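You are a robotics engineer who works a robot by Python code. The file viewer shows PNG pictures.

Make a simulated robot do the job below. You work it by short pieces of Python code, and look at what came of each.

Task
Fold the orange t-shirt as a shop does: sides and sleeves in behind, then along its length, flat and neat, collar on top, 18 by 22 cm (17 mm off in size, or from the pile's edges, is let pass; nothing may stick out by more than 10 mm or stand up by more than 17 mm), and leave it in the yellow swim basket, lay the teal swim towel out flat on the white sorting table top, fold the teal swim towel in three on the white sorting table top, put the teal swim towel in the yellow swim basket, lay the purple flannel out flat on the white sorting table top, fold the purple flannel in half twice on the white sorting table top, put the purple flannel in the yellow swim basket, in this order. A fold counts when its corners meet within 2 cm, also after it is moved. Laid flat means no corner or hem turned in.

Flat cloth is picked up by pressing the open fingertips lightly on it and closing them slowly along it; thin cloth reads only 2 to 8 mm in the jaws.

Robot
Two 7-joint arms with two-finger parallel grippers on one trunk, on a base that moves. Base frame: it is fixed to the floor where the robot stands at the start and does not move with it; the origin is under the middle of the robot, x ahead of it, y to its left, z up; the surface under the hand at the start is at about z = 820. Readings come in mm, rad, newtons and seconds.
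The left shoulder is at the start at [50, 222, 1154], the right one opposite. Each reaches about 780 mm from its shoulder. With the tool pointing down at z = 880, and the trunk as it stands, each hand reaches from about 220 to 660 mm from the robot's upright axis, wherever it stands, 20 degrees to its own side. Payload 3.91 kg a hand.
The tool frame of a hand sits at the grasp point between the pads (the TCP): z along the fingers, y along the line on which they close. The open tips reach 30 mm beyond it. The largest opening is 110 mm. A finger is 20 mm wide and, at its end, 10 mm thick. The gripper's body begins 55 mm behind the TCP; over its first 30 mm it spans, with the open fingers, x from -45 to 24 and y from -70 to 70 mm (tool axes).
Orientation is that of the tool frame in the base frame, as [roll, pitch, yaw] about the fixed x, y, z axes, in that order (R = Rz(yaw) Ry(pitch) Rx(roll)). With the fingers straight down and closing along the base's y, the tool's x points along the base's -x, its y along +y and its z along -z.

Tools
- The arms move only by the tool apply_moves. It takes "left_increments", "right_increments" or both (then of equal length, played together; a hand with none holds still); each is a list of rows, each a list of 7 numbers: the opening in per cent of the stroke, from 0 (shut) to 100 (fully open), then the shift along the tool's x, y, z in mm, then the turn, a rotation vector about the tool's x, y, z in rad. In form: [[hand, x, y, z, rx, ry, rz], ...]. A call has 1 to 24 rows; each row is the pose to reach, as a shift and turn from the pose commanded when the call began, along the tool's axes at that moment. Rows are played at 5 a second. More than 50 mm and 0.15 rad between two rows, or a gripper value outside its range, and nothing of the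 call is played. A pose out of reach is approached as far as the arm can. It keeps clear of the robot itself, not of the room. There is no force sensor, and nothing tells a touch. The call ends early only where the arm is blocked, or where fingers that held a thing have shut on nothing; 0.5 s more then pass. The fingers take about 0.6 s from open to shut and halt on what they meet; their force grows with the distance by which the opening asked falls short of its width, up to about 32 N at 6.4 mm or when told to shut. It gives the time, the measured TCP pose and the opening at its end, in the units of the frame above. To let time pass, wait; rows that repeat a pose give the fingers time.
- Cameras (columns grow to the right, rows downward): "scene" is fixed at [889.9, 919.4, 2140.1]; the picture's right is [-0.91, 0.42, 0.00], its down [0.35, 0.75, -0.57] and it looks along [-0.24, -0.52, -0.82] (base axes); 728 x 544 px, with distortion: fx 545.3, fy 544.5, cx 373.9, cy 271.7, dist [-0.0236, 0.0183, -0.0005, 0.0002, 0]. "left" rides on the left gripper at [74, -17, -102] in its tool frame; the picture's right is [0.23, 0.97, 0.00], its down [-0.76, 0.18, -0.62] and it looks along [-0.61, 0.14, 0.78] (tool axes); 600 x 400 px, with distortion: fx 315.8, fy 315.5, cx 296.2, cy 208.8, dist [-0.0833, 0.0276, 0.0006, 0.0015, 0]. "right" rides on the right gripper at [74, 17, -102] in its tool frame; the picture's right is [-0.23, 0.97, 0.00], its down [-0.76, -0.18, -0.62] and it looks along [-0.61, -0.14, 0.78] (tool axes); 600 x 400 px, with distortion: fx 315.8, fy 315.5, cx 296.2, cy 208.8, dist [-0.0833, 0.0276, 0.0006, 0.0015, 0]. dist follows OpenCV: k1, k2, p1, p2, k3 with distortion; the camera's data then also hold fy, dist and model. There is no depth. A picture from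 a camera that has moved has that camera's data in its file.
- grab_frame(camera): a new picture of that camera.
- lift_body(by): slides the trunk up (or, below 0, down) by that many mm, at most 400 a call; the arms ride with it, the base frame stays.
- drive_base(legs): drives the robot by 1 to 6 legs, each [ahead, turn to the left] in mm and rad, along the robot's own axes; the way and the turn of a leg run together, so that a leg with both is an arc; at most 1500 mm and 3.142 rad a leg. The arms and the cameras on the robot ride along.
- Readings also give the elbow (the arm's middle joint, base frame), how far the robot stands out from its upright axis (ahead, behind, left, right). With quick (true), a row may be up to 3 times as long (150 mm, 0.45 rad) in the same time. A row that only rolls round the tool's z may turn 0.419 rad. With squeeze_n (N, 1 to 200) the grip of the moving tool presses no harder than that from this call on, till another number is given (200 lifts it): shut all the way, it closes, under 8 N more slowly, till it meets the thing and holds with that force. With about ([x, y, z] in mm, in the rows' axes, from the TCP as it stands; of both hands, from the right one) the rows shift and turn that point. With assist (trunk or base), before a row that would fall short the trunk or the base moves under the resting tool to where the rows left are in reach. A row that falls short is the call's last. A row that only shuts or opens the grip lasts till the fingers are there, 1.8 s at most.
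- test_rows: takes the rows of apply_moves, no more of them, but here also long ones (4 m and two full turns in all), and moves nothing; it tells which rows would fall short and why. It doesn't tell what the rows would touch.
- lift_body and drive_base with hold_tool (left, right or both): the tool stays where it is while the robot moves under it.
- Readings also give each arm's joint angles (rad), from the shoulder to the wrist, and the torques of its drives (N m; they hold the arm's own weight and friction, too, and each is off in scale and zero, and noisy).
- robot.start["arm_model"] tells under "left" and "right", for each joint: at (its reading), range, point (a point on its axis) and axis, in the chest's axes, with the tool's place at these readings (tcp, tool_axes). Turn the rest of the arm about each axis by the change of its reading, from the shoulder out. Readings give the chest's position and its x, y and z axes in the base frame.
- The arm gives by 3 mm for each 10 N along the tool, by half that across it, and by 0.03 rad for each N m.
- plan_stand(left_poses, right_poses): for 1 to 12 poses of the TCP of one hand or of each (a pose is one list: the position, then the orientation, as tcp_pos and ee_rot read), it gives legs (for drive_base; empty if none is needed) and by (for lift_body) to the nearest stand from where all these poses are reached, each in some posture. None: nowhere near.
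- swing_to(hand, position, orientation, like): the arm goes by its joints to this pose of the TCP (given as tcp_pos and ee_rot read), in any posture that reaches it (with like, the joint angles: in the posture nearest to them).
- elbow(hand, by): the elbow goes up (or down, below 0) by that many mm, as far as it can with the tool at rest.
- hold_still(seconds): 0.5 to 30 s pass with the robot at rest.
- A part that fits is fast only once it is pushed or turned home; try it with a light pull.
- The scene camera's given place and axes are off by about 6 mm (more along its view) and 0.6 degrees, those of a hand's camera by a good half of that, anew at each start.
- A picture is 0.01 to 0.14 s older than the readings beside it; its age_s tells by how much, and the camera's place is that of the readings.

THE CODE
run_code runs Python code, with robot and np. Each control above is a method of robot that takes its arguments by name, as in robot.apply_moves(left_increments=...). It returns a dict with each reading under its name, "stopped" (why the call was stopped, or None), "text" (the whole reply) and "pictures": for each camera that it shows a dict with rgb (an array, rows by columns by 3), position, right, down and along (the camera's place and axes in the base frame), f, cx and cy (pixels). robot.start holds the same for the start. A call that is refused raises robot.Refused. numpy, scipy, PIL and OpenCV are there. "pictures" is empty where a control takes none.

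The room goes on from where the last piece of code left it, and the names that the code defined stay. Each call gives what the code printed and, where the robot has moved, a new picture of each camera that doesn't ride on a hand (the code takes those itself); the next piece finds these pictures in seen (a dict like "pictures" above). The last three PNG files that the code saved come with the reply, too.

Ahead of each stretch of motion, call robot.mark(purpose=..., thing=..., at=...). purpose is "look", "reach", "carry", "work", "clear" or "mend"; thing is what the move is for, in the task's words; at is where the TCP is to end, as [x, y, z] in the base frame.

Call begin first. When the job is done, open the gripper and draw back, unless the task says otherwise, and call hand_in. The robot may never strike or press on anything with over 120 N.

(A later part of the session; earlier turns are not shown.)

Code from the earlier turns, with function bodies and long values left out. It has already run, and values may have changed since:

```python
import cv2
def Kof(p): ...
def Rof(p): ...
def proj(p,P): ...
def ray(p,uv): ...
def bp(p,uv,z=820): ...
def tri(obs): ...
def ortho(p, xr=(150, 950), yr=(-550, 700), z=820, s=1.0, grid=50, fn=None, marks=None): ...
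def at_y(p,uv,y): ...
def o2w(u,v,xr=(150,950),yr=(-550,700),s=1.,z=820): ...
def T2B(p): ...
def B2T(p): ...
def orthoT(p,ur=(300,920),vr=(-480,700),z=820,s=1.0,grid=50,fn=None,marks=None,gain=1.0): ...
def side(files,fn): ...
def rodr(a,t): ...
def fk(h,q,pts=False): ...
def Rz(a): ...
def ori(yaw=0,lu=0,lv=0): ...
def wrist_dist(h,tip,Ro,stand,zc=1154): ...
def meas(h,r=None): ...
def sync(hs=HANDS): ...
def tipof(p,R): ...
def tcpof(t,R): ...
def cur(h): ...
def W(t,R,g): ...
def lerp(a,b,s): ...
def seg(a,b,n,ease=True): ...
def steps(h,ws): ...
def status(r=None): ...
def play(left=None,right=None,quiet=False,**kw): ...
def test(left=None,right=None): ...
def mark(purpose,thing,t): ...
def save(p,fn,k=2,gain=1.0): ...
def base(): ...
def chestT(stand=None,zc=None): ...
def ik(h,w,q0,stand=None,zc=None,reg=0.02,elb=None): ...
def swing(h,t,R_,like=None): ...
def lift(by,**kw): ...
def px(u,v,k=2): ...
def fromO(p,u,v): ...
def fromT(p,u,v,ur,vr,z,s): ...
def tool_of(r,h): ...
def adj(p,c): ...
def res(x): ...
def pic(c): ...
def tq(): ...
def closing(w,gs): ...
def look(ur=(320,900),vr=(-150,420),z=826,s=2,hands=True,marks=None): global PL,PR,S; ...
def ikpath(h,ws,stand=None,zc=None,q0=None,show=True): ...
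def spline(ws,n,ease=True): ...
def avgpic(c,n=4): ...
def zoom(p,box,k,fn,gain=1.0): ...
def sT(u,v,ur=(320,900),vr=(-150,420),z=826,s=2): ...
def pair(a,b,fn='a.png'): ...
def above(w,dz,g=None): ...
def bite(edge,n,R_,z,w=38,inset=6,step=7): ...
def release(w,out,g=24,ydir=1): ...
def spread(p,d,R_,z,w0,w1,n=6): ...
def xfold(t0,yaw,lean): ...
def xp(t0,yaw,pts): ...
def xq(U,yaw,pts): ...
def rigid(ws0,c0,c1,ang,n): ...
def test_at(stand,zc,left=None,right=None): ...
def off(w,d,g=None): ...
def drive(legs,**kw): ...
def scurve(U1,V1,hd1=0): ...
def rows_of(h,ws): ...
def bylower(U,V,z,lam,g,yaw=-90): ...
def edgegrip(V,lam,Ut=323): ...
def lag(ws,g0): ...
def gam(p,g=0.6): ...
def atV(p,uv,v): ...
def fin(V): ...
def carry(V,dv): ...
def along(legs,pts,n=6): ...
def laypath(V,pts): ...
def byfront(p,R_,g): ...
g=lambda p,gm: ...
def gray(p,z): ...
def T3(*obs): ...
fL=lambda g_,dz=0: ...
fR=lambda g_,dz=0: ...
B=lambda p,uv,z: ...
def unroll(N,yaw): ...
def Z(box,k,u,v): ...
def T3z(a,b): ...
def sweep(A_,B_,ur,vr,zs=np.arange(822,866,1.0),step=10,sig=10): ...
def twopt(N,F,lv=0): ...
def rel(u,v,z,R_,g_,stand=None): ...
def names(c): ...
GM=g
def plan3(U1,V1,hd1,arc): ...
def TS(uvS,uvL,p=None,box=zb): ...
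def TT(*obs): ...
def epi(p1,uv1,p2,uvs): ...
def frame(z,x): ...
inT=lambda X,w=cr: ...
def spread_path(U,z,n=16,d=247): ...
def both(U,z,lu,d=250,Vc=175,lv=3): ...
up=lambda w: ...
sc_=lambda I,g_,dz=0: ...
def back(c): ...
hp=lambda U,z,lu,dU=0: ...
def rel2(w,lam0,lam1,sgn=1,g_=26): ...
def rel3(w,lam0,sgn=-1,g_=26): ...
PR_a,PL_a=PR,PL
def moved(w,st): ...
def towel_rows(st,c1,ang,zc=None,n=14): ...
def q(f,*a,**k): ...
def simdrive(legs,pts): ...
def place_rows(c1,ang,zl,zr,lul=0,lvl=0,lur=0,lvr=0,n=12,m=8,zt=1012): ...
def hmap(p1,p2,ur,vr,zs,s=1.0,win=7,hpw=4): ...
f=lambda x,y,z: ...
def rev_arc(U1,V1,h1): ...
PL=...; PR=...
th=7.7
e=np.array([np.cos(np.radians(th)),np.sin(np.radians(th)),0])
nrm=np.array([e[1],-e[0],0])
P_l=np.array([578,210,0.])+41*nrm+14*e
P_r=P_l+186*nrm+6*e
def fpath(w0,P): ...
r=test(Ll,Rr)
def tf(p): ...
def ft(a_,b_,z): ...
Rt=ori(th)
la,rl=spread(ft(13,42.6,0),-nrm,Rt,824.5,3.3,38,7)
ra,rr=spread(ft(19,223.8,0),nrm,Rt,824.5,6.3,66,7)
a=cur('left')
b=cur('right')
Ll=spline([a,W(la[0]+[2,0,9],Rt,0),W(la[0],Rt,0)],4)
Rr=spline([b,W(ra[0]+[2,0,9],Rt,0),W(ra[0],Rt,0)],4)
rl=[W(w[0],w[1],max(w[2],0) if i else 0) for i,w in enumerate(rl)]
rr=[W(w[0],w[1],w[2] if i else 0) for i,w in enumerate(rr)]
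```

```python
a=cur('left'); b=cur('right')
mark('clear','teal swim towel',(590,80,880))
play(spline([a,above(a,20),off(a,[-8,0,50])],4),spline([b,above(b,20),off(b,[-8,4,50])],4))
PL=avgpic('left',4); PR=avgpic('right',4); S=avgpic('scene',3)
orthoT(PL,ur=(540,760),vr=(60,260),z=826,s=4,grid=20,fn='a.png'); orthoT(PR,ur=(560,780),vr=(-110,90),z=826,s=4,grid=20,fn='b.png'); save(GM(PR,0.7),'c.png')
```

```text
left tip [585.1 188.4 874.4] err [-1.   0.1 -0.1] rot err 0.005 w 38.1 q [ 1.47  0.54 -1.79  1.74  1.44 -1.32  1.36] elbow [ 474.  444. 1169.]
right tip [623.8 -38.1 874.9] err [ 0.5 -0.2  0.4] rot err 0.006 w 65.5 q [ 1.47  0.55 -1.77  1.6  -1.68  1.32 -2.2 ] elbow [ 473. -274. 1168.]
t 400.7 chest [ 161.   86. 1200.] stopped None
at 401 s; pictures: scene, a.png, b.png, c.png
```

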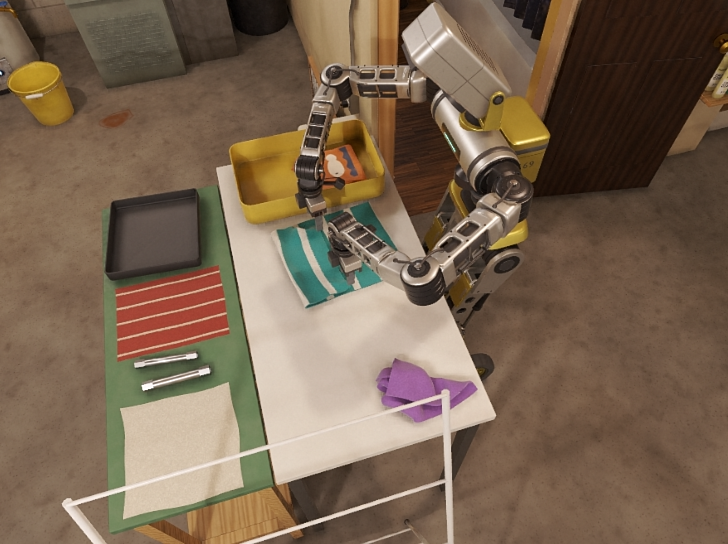

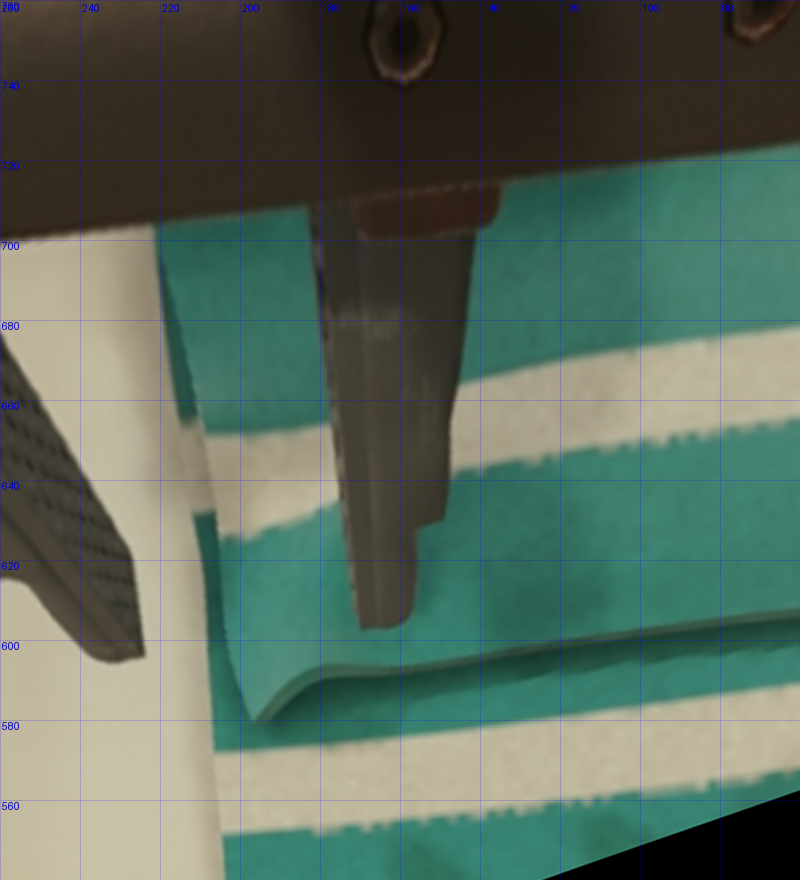

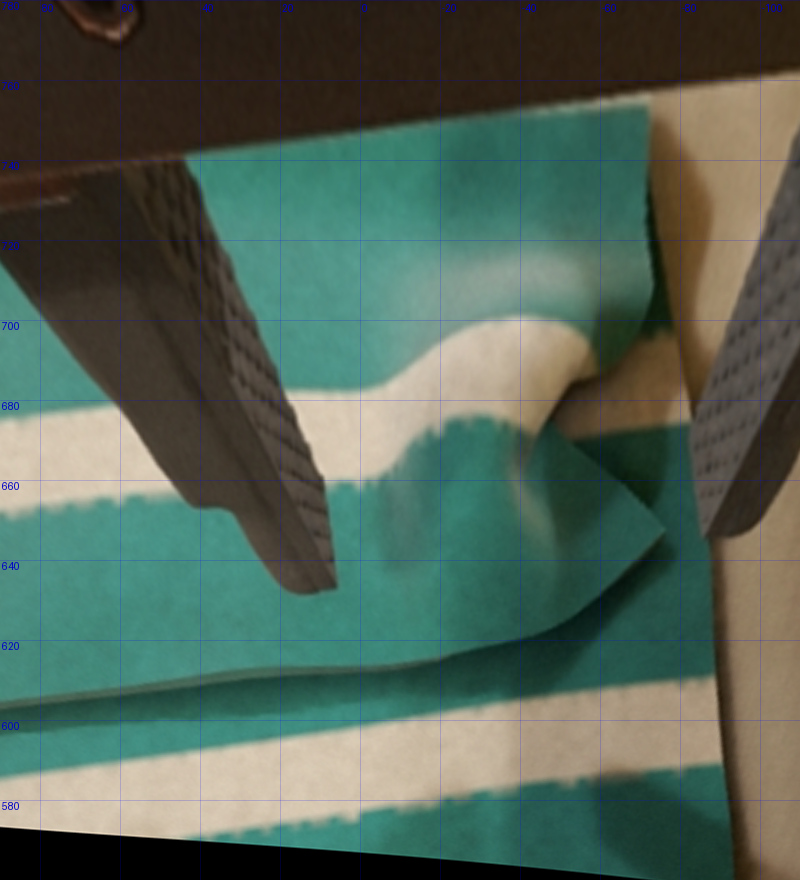

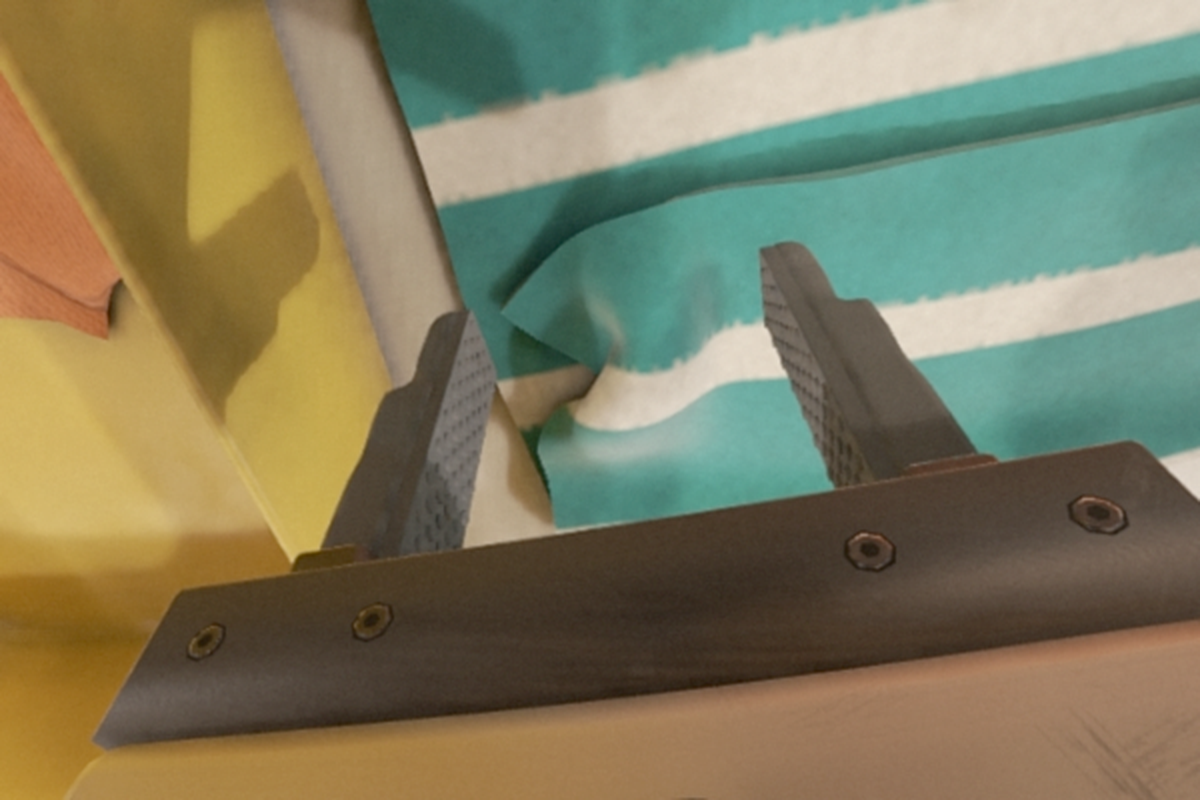

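```python
def nudge(pin,d,R_,z,w0,w1,n=4):
    """finger at pin (inner face) rests, the other one, which stands along d, comes nearer"""
    d3=np.array([d[0],d[1],0.]); d3/=np.linalg.norm(d3); y=R_[:,1]*np.sign(R_[:,1]@d3); p=np.array([pin[0],pin[1],z],float)
    gs=np.linspace(w0,w1,n+1)
    return W(p+y*w0/2,R_,w0),[W(p+y*gs[min(i+1,n)]/2,R_,gs[i]) for i in range(n+1)]
Rl=Rz(np.radians(th))@ori(-90,-3.5); Rr2=Rz(np.radians(16))@ori(-90,0,8)
la,rl=nudge(ft(-26,27,0),e,Rl,821.8,46,35,3)
ra,rr=spread((712,-42),(-0.961,-0.276),Rr2,825.8,62,95,7)
a=cur('left'); b=cur('right')
Ll=spline([a,lerp(a,above(la,50),0.6),above(la,22),la],15); Rr=spline([b,lerp(b,above(ra,55),0.6),above(ra,30),ra],15)
print(steps('left',Ll),steps('right',Rr)); r=test(Ll+rl+[rl[-1]]*4,Rr+rr)
if 'every row' in r['text']:
    mark('mend','teal swim towel',ra[0]); play(Ll,Rr)
    PL=avgpic('left',3); PR=avgpic('right',3); save(GM(PL,0.7),'a.png'); save(GM(PR,0.7),'b.png')
```

```text
(np.float64(17.571193733381165), 0.14881943716633525) (np.float64(19.264405802115675), 0.13300483479106154)
every row is in reach
left tip [578.3 182.8 825.7] err [-0.3 -0.   2.4] rot err 0.002 w 44.4 q [ 1.45  0.49 -1.94  1.74  1.32 -1.17 -0.1 ] elbow [ 479.  431. 1160.]
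right tip [682.7 -50.  828.3] err [0.5 0.6 2.5] rot err 0.007 w 59.9 q [ 1.36  0.36 -1.76  1.23 -1.8   1.34 -0.91] elbow [ 489. -222. 1136.]
t 404.4 chest [ 160.   86. 1199.] stopped None
at 404 s; pictures: scene, a.png, b.png
```

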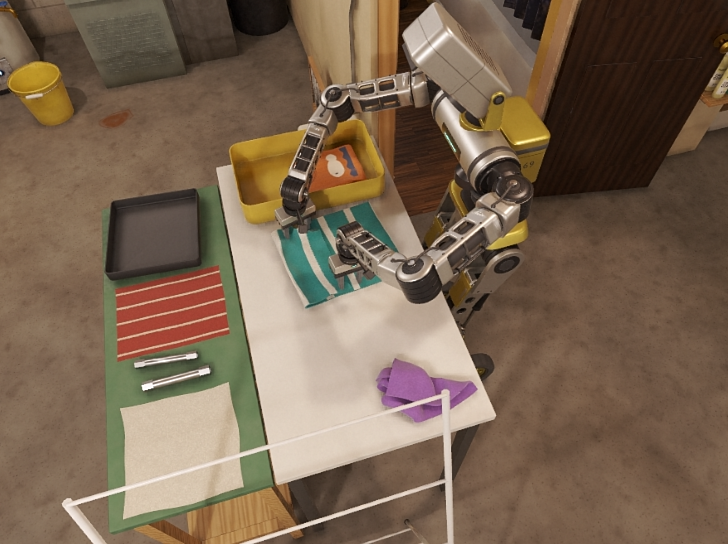

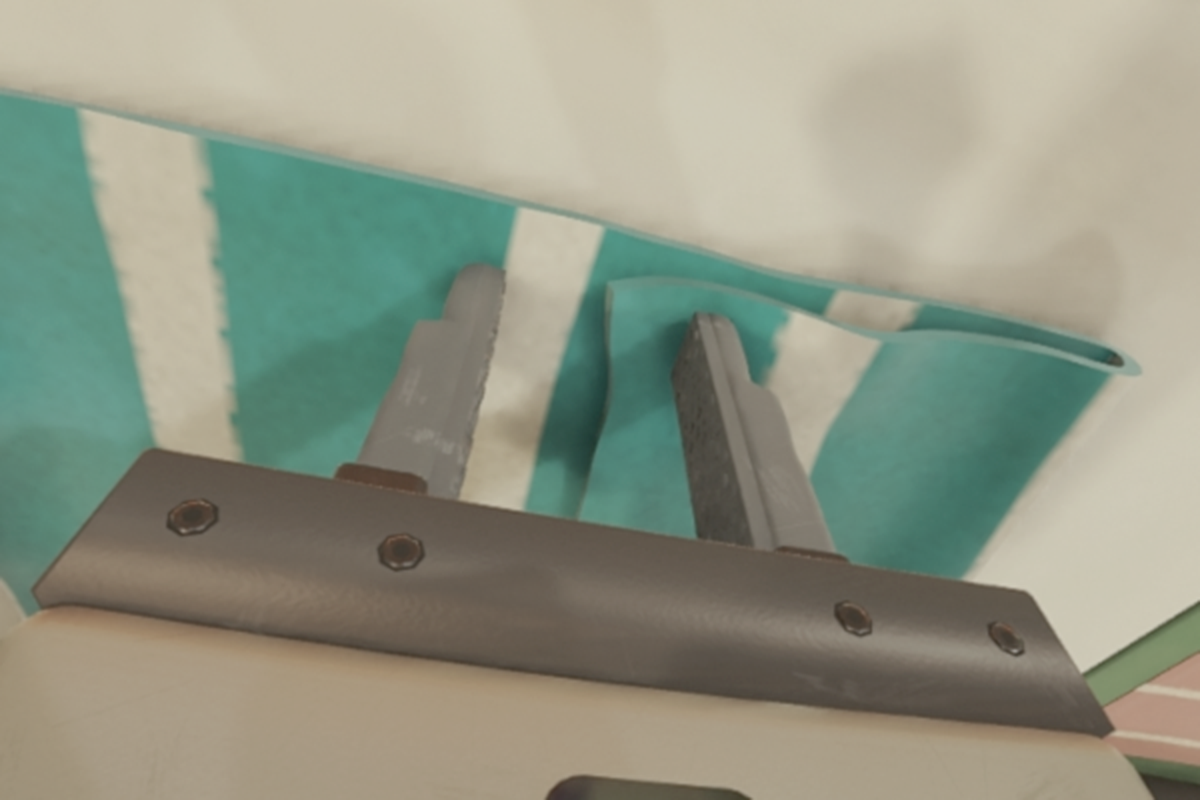

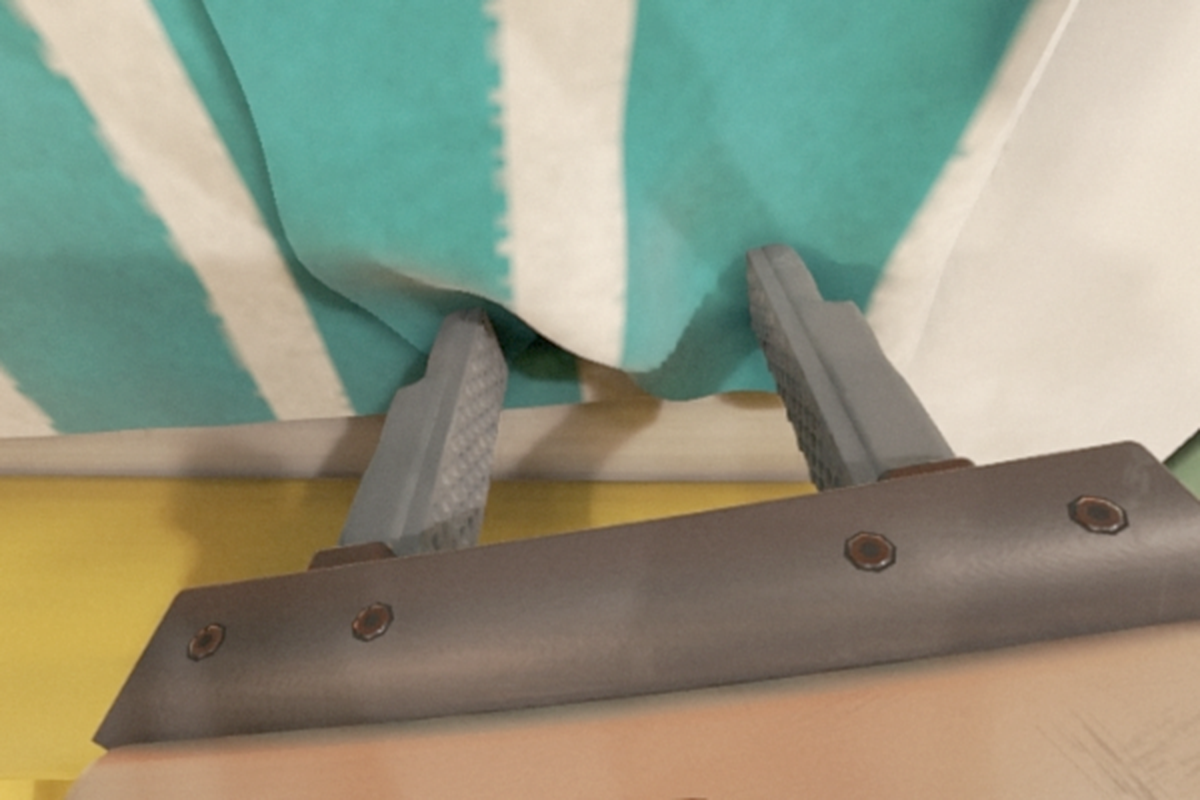

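```python
la,rl=nudge(ft(-26,27,0),e,Rl,821.8,45,35,3)
rl2=rl+[above(rl[-1],d) for d in (1.5,4,10,18)]
play(rl2,rr)
PL=avgpic('left',3); PR=avgpic('right',3); save(GM(PL,0.7),'a.png'); save(GM(PR,0.7),'b.png')
```

```text
left tip [572.4 182.4 841.1] err [-0.8  0.3  0.2] rot err 0.004 w 34.0 q [ 1.48  0.51 -1.92  1.79  1.33 -1.2  -0.08] elbow [ 479.  436. 1167.]
right tip [668.8 -54.4 828.4] err [2.5 0.7 2.6] rot err 0.008 w 95.1 q [ 1.36  0.41 -1.76  1.32 -1.81  1.34 -0.87] elbow [ 485. -237. 1137.]
t 406.5 chest [ 161.   86. 1199.] stopped None
at 406 s; pictures: scene, a.png, b.png
```

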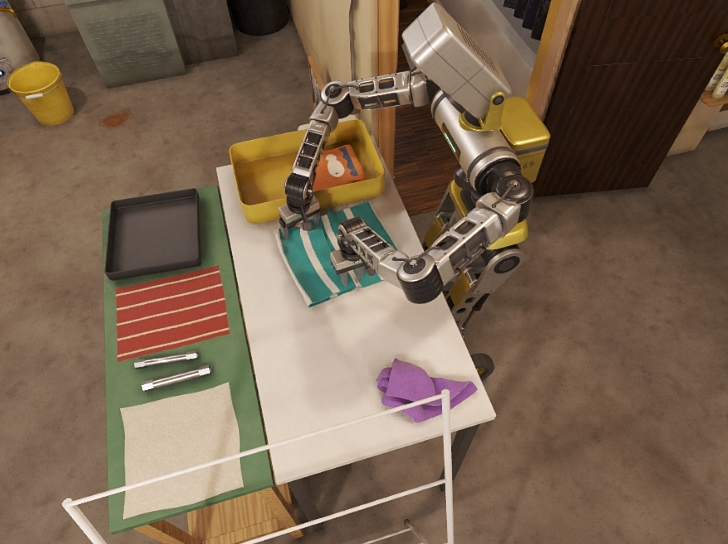

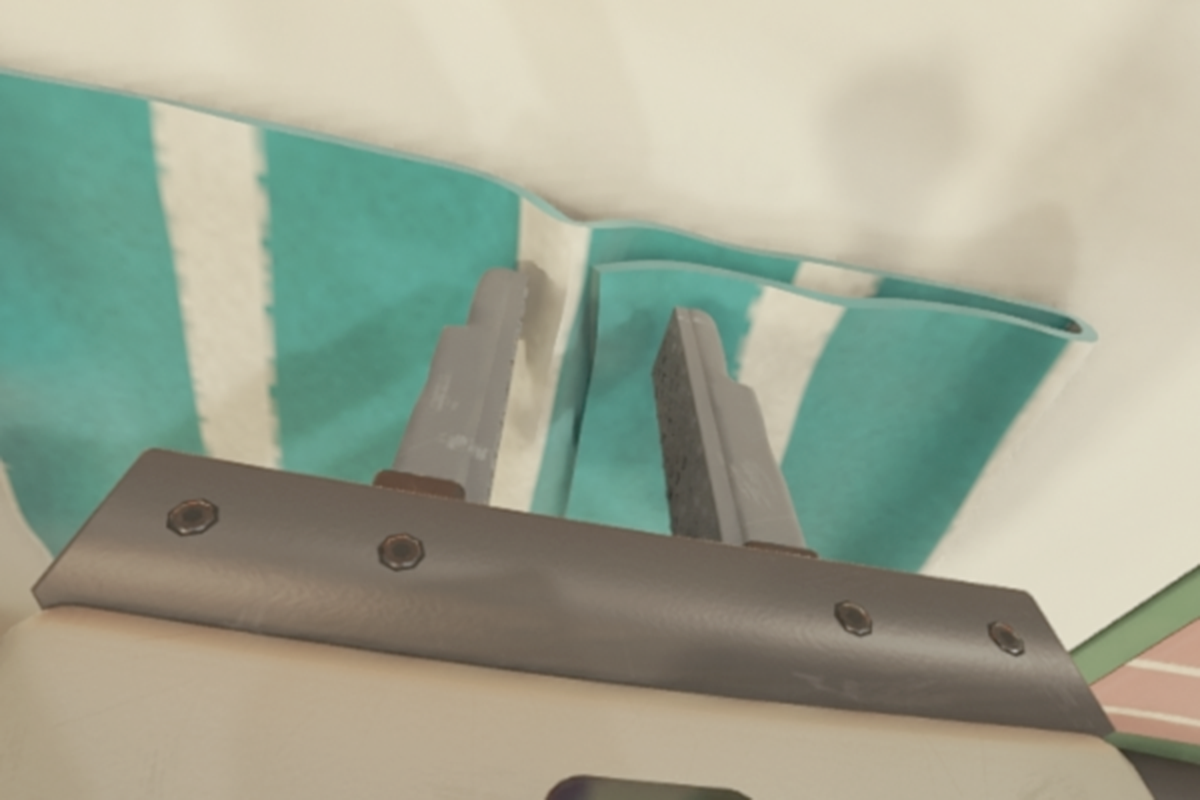

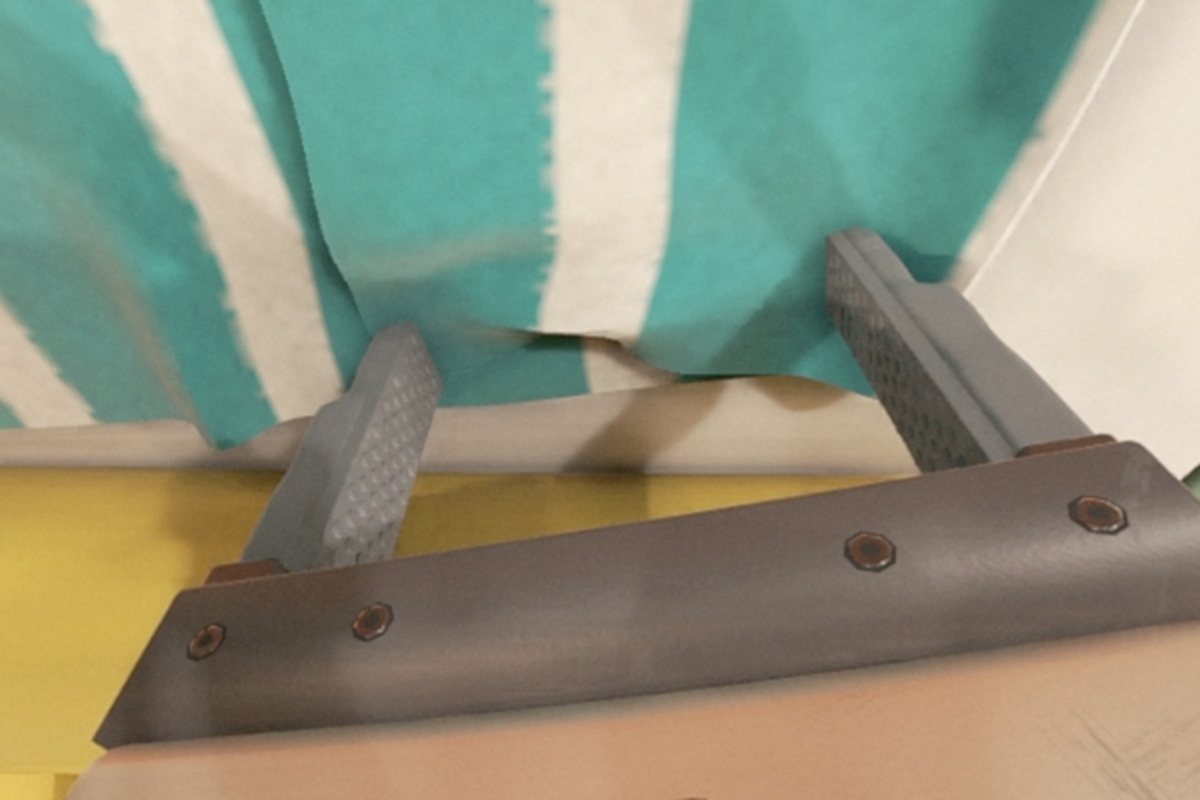

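```python
b=cur('right')
play(None,spline([b,above(b,15),W(b[0]+[-25,-4,48],Rz(np.radians(th))@ori(-90,0,3),70)],4))
PL=avgpic('left',4); PR=avgpic('right',4); S=avgpic('scene',3)
orthoT(PL,ur=(520,740),vr=(100,260),z=826,s=4,grid=20,fn='a.png'); orthoT(PR,ur=(540,780),vr=(-130,30),z=826,s=4,grid=20,fn='b.png'); save(GM(PR,0.7),'c.png')
```

```text
left tip [572.5 182.3 840.9] err [-0.7  0.2 -0. ] rot err 0.004 w 34.0 q [ 1.48  0.51 -1.92  1.79  1.33 -1.2  -0.08] elbow [ 479.  436. 1167.]
right tip [641.6 -59.4 874.1] err [ 0.3 -0.3  0.3] rot err 0.003 w 69.9 q [ 1.44  0.55 -1.73  1.53 -1.72  1.38 -0.7 ] elbow [ 472. -274. 1161.]
t 407.8 chest [ 161.   86. 1199.] stopped None
at 408 s; pictures: scene, a.png, b.png, c.png
```

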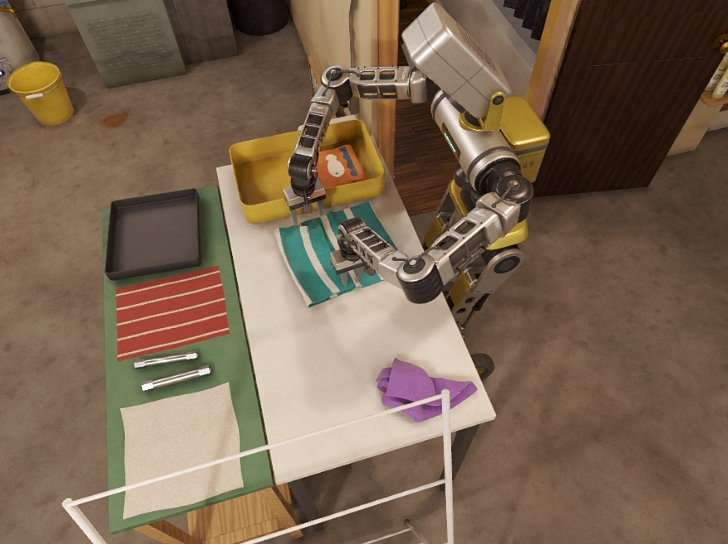

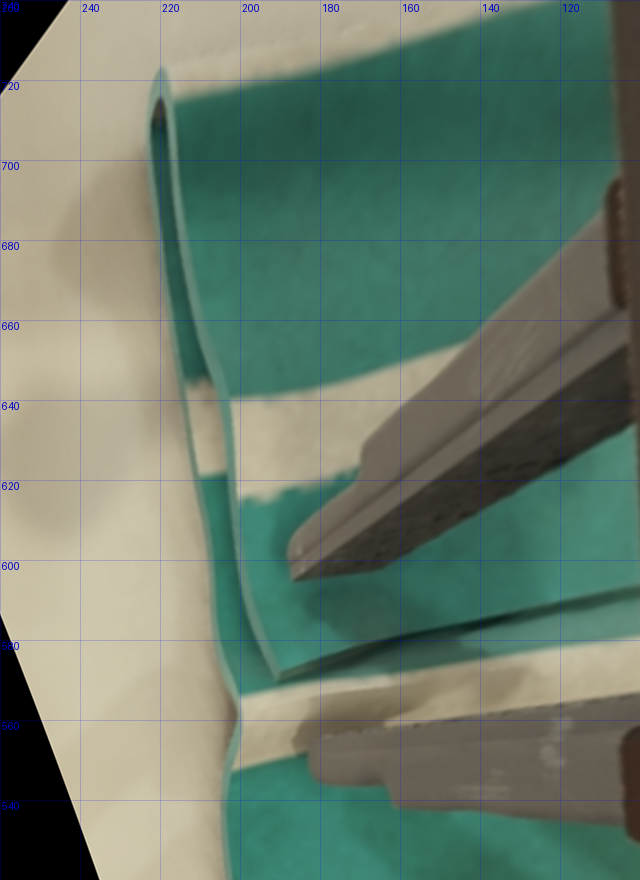

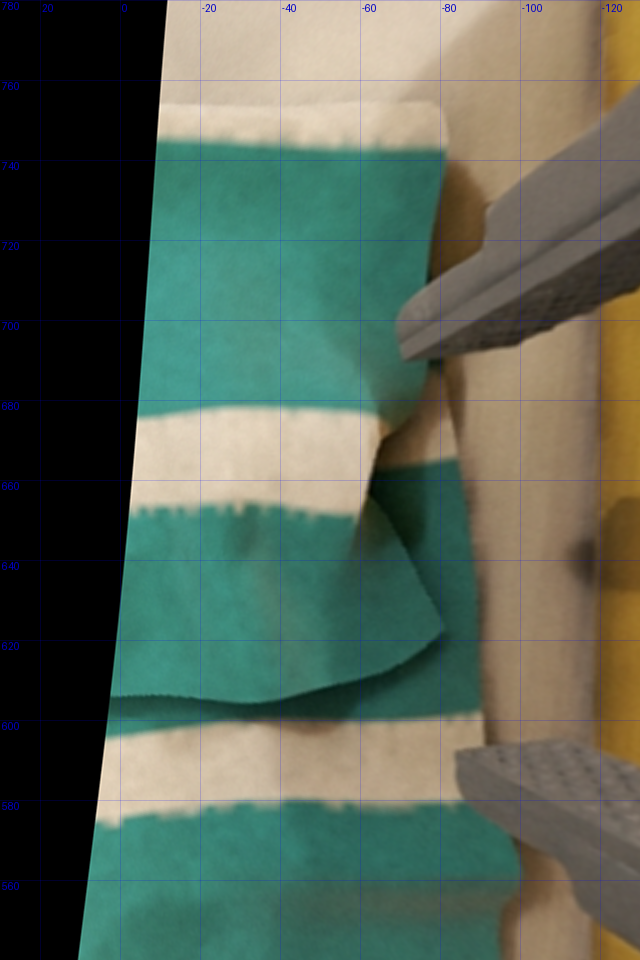

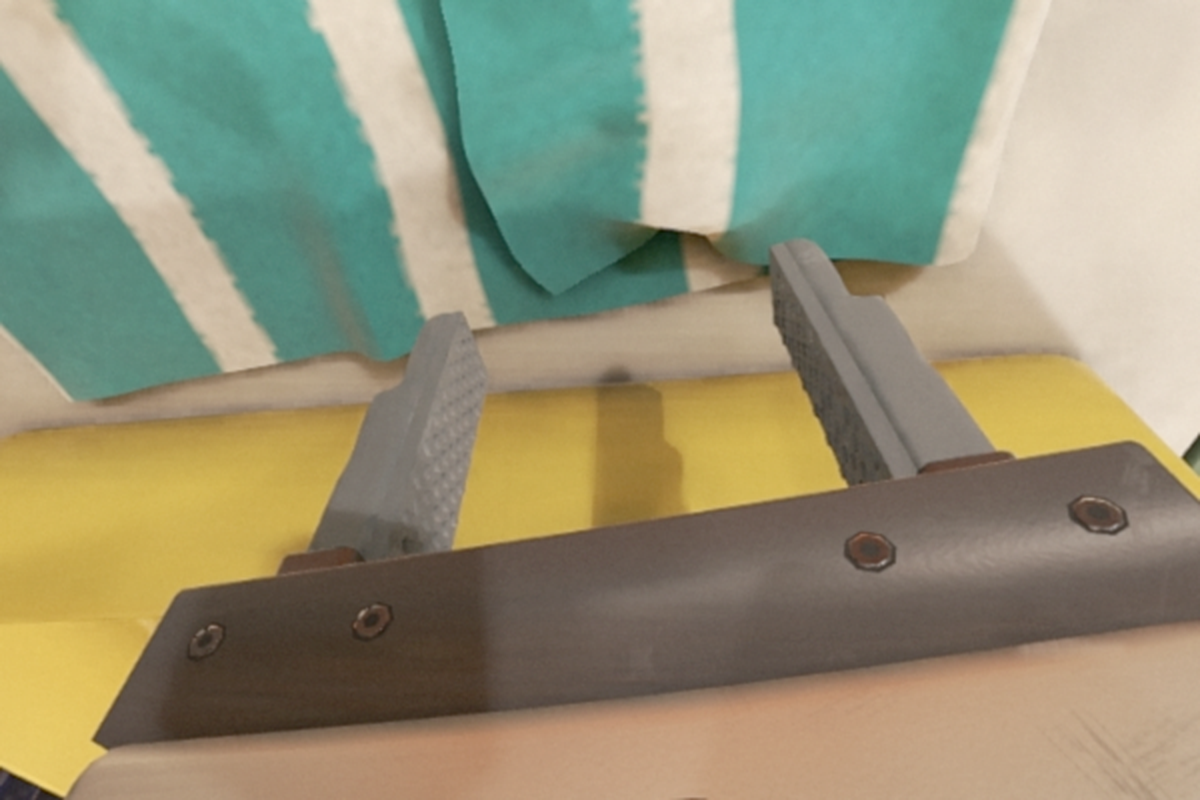

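```python
def profile(p,p0,d,z,s0,s1):
    ss=np.arange(s0,s1,0.25); P=np.array([p0[0],p0[1],z])+ss[:,None]*d
    out=[]
    for o in np.arange(-4,4.1,1):
        uv=proj(p,T2B(P+o*nrm)).astype(np.float32); out.append(cv2.remap(p['rgb'].astype(np.float32),uv[:,0][None],uv[:,1][None],cv2.INTER_LINEAR)[0])
    c=np.mean(out,0); w=c[:,0]/(c[:,1]+1e-6); ok=c.sum(1)>30
    b=w>0.72
    return [(round(float(ss[i]),1),'W' if b[i+1] else 't') for i in range(len(ss)-1) if b[i]!=b[i+1] and ok[i] and ok[i+1]]
print('R bottom',profile(PR,(602,-84),e,823.3,-200,100))
print('R flap',profile(PR,(602,-20),e,829,-10,170))
print('L bottom',profile(PL,(566,199),e,823.3,-130,0),profile(PL,(566,203),e,823.3,30,110))
print('L flap',profile(PL,(566,190),e,829,-10,170))
print('old flap',profile(PR_a,(500,70),np.array([1,0,0.]),832,-40,150),profile(PL_a,(500,285),np.array([1,0,0.]),832,-40,150))
print('scene',profile(S,(602,-40),e,823.3,-200,0))
print(B(PR,(75,400),823),B(PR,(222,372),823),B(PR,(277,363),823),B(PR,(495,325),823),B(PR,(688,292),823))
```

```text
R bottom [(-108.8, 't'), (-107.5, 'W'), (-78.2, 't'), (-53.2, 'W'), (-45.8, 't'), (-25.2, 'W'), (-0.8, 't'), (62.0, 'W'), (81.5, 't'), (89.5, 'W')]
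R flap [(-2.0, 't'), (50.8, 'W'), (74.5, 't')]
L bottom [(-102.5, 'W'), (-77.8, 't'), (-18.0, 'W')] []
L flap [(2.0, 't'), (47.5, 'W'), (73.8, 't'), (147.5, 'W')]
old flap [(-25.8, 't'), (26.0, 'W'), (50.8, 't'), (117.0, 'W')] [(-16.5, 't'), (34.8, 'W'), (59.2, 't'), (126.8, 'W')]
scene [(-171.2, 't'), (-122.2, 'W'), (-55.2, 't'), (-28.8, 'W'), (-4.0, 't')]
[ 435.9 -106.5  823. ] [ 499.6 -100.5  823. ] [521.4 -99.  823. ] [601.3 -92.1 823. ] [665.6 -86.2 823. ]
at 408 s; pictures: none, as the robot has not moved
```

```python
def pinpose(p,az,w,zf,dz,lv=0):
    """far finger's inner face at p (height zf), near finger w nearer along azimuth az and dz lower"""
    n=np.array([np.cos(np.radians(az)),np.sin(np.radians(az)),0]); t=np.degrees(np.arctan2(dz,w+10))
    R_=Rz(np.radians(az))@ori(-90,-t,lv)
    return W(np.array([p[0],p[1],zf])-n*w/2-[0,0,np.tan(np.radians(t))*(w/2+5)],R_,w)
def leadrows(ws,g0):
    return [W(w[0],w[1],g_) for w,g_ in zip(ws+[ws[-1]],[g0]+[w[2] for w in ws])]
pl=(601.5,182.5); pr=(635,-50.5)
L0=pinpose(pl,14,56,825.6,3.6); R0_=pinpose(pr,18,42,827.0,2.2,5)
a=cur('left'); b=cur('right')
Ll=spline([a,above(L0,16),L0],4)+leadrows([pinpose(pl,14,w,825.6,3.6) for w in (60,64,68)],56)+[pinpose(pl,14,68,826,0.5)]+leadrows([pinpose(pl,14,w,826,d) for w,d in ((56,0.5),(44,1.2),(36,2.0))],68)
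Rr=[b]*6+spline([b,above(R0_,22),R0_],7)
print(steps('left',Ll),steps('right',Rr))
mark('mend','teal swim towel',R0_[0]); play(Ll,Rr)
PL=avgpic('left',3); PR=avgpic('right',3); save(GM(PL,0.7),'a.png'); save(GM(PR,0.7),'b.png')
```

```text
(np.float64(11.710112547002154), 0.05095039546379144) (np.float64(11.535241496641676), 0.04370761880390785)
left tip [583.3 177.2 826.3] err [-0.7 -0.9  1.3] rot err 0.007 w 34.0 q [ 1.44  0.47 -1.92  1.7   1.34 -1.18 -0.01] elbow [ 482.  425. 1158.]
right tip [616.1 -56.9 827.2] err [1.  0.1 1.3] rot err 0.011 w 40.0 q [ 1.36  0.56 -1.8   1.64 -1.88  1.28 -0.72] elbow [ 466. -279. 1141.]
t 411.0 chest [ 160.   86. 1200.] stopped None
at 411 s; pictures: scene, a.png, b.png
```

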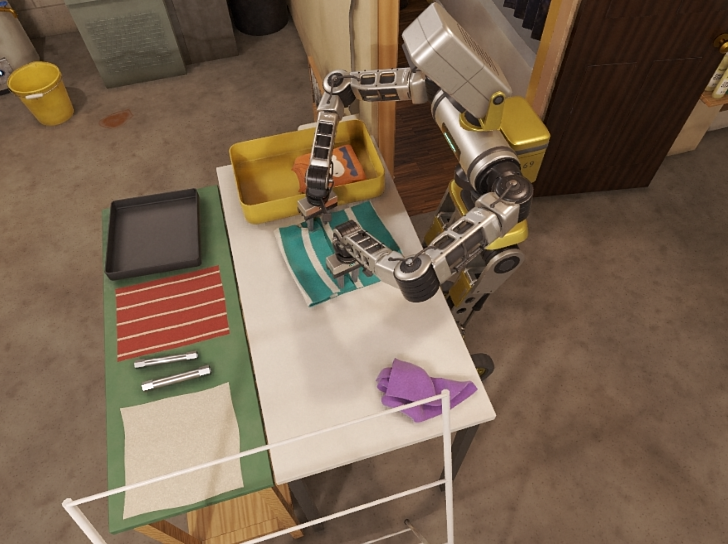

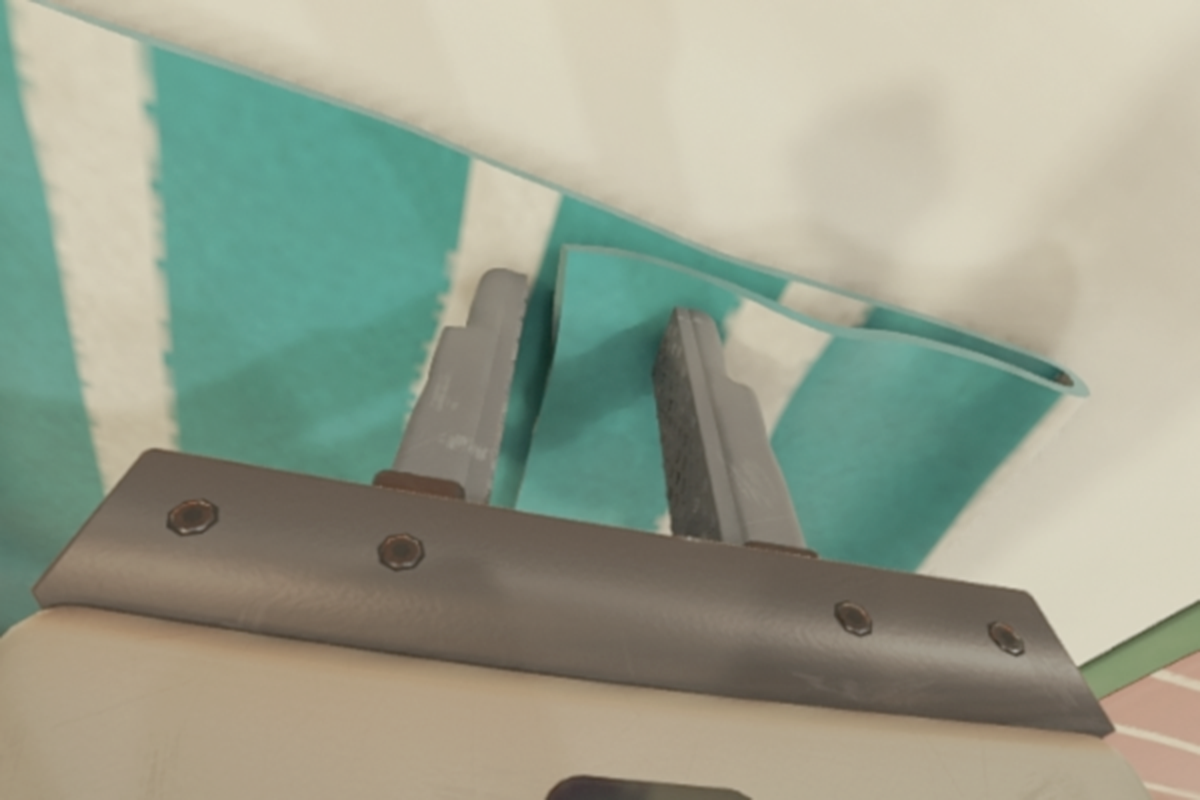

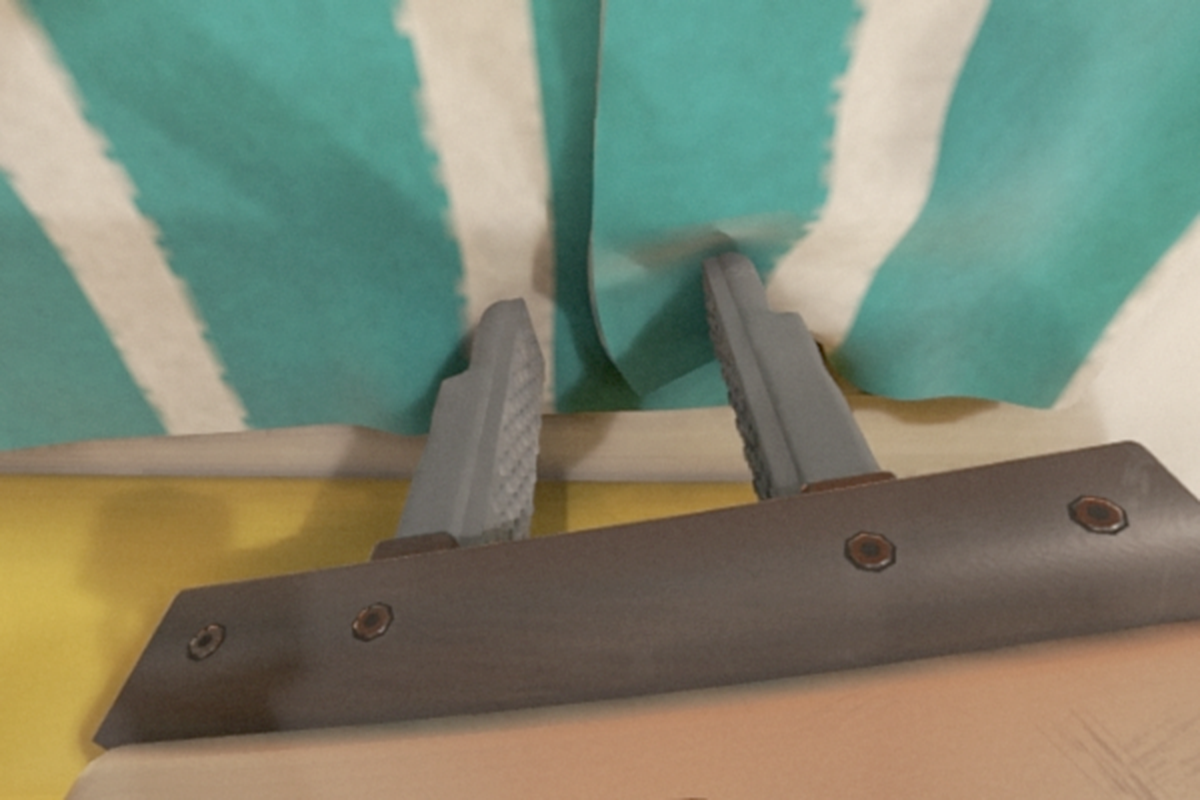

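```python
def scoop(p,az,ws,zf,t,lv=0):
    return [pinpose(p,az,w,zf,np.tan(np.radians(t))*(w+10),lv) for w in ws]
sl=scoop(pl,14,(29,23,17,11,5),825.8,2.8); sr=scoop(pr,18,(33,26,19,12,5),826.8,2.6,5)
Ll=leadrows(sl,35); Rr=leadrows(sr,40)
Ll[-1]=off(Ll[-1],[0,0,0.5],0); Rr[-1]=off(Rr[-1],[0,0,0.5],0)
Ll+=[off(Ll[-1],[0,0,1.5],0)]; Rr+=[off(Rr[-1],[0,0,1.5],0)]
play(Ll,Rr)
PL=avgpic('left',3); PR=avgpic('right',3); save(GM(PL,0.7),'a.png'); save(GM(PR,0.7),'b.png')
```

```text
left tip [598.5 181.6 827.9] err [-0.6 -0.3  0.5] rot err 0.002 w 3.3 q [ 1.44  0.46 -1.91  1.65  1.36 -1.18 -0.07] elbow [ 482.  424. 1158.]
right tip [633.3 -50.7 829.8] err [0.6 0.5 1.4] rot err 0.005 w 4.4 q [ 1.37  0.52 -1.78  1.56 -1.85  1.28 -0.78] elbow [ 472. -268. 1141.]
t 413.6 chest [ 160.   86. 1199.] stopped None
at 414 s; pictures: scene, a.png, b.png
```

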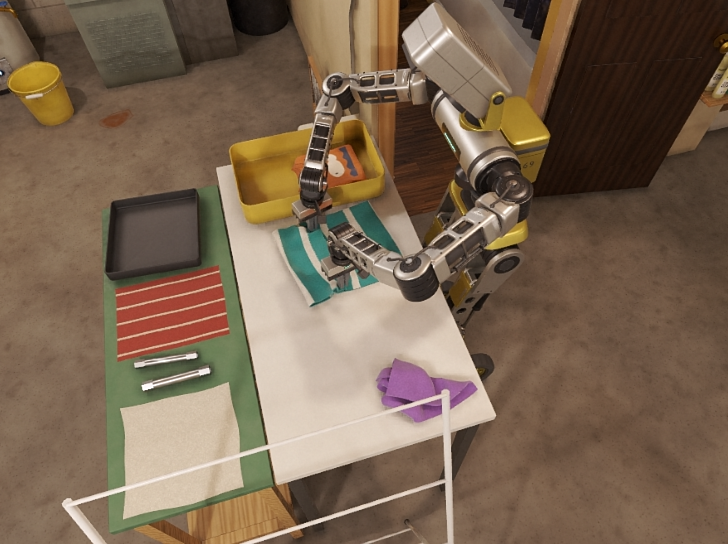

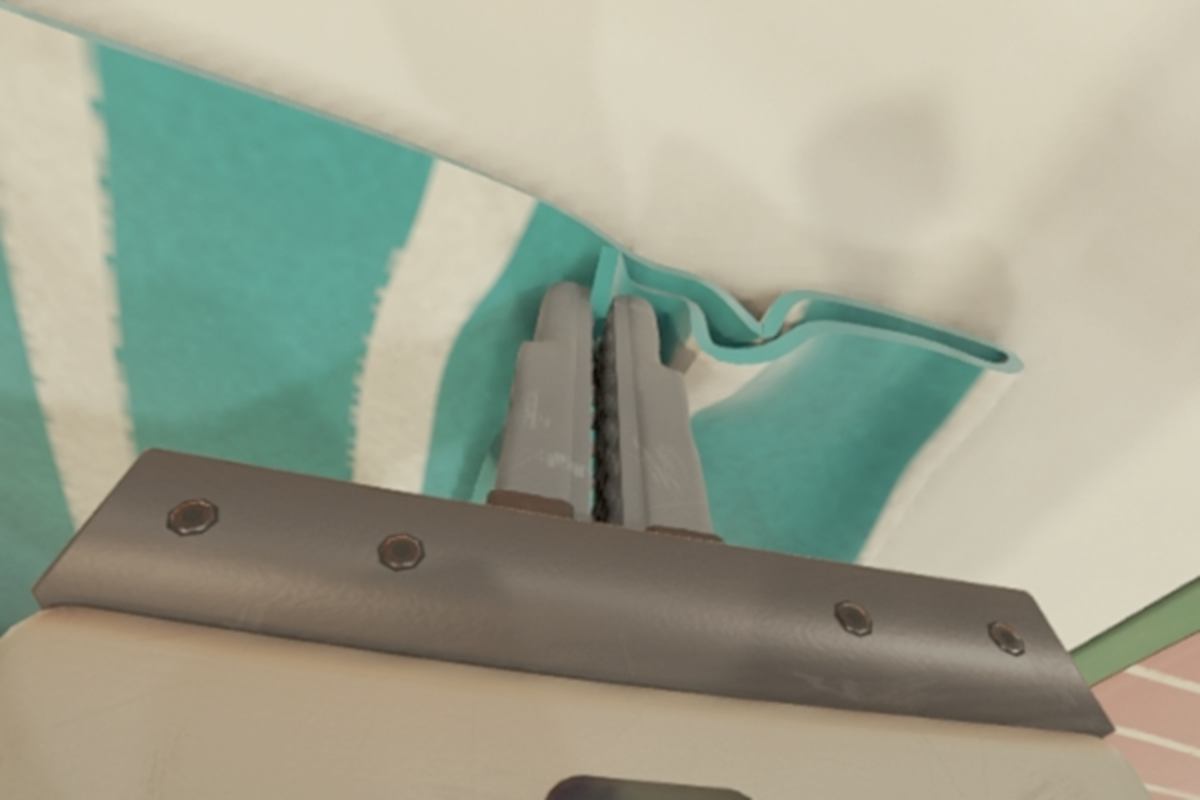

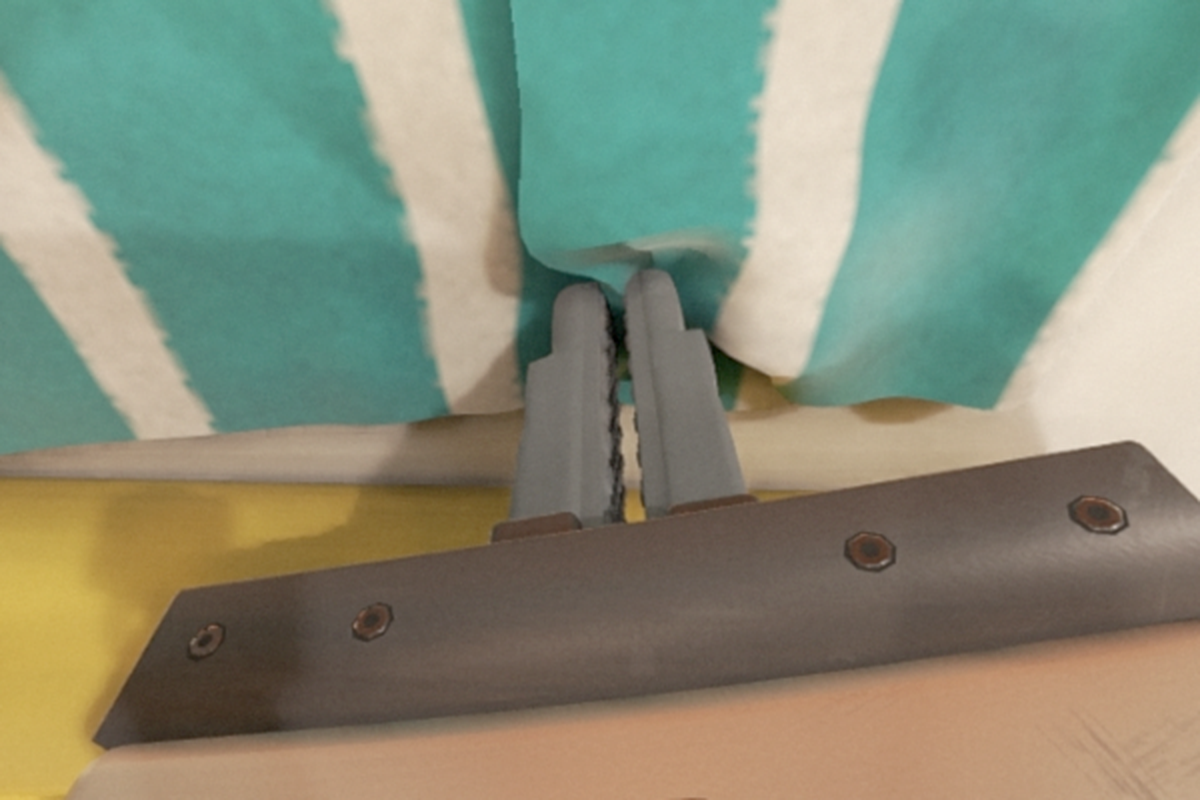

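```python
print('fold end',B(PL,(1022,366),826),'stripe',B(PL,(538,200),823),B(PL,(425,490),823),'corner',B(PL,(612,248),838))
print('R stripe',B(PR,(522,400),823),B(PR,(462,10),823),'side',B(PR,(450,414),823))
a=cur('left'); b=cur('right')
Rl=Rz(np.radians(th))@ori(-90,-12); Rr2=Rz(np.radians(th+2))@ori(-90,-12,5)
tl=W([584,183,846],Rl,0); tr=W([615,-57,846],Rr2,0)
Ll=spline([a,W([598,182,850],lerp(a,tl,0.5)[1],0),tl],6); Rr=spline([b,W([632,-53,852],lerp(b,tr,0.5)[1],0),tr],6)
mark('work','teal swim towel',(600,60,830)); play(Ll,Rr)
PL=avgpic('left',3); PR=avgpic('right',3); save(GM(PL,0.7),'a.png'); save(GM(PR,0.7),'b.png')
```

```text
fold end [712.2 221.7 826. ] stripe [574.1 202.6 823. ] [579.9 104.4 823. ] corner [590.2 205.2 838. ]
R stripe [611.8 -84.4 823. ] [599.    8.6 823. ] side [591.8 -90.1 823. ]
left tip [583.2 182.9 845.7] err [-0.8 -0.1 -0.3] rot err 0.002 w 3.3 q [ 1.5   0.5  -1.97  1.87  1.15 -1.18  0.07] elbow [ 480.  436. 1175.]
right tip [615.5 -57.2 846.2] err [ 0.5 -0.2  0.2] rot err 0.002 w 3.0 q [ 1.37  0.64 -1.79  1.81 -2.05  1.26 -0.44] elbow [ 455. -298. 1147.]
t 415.4 chest [ 161.   86. 1200.] stopped None
at 415 s; pictures: scene, a.png, b.png
```

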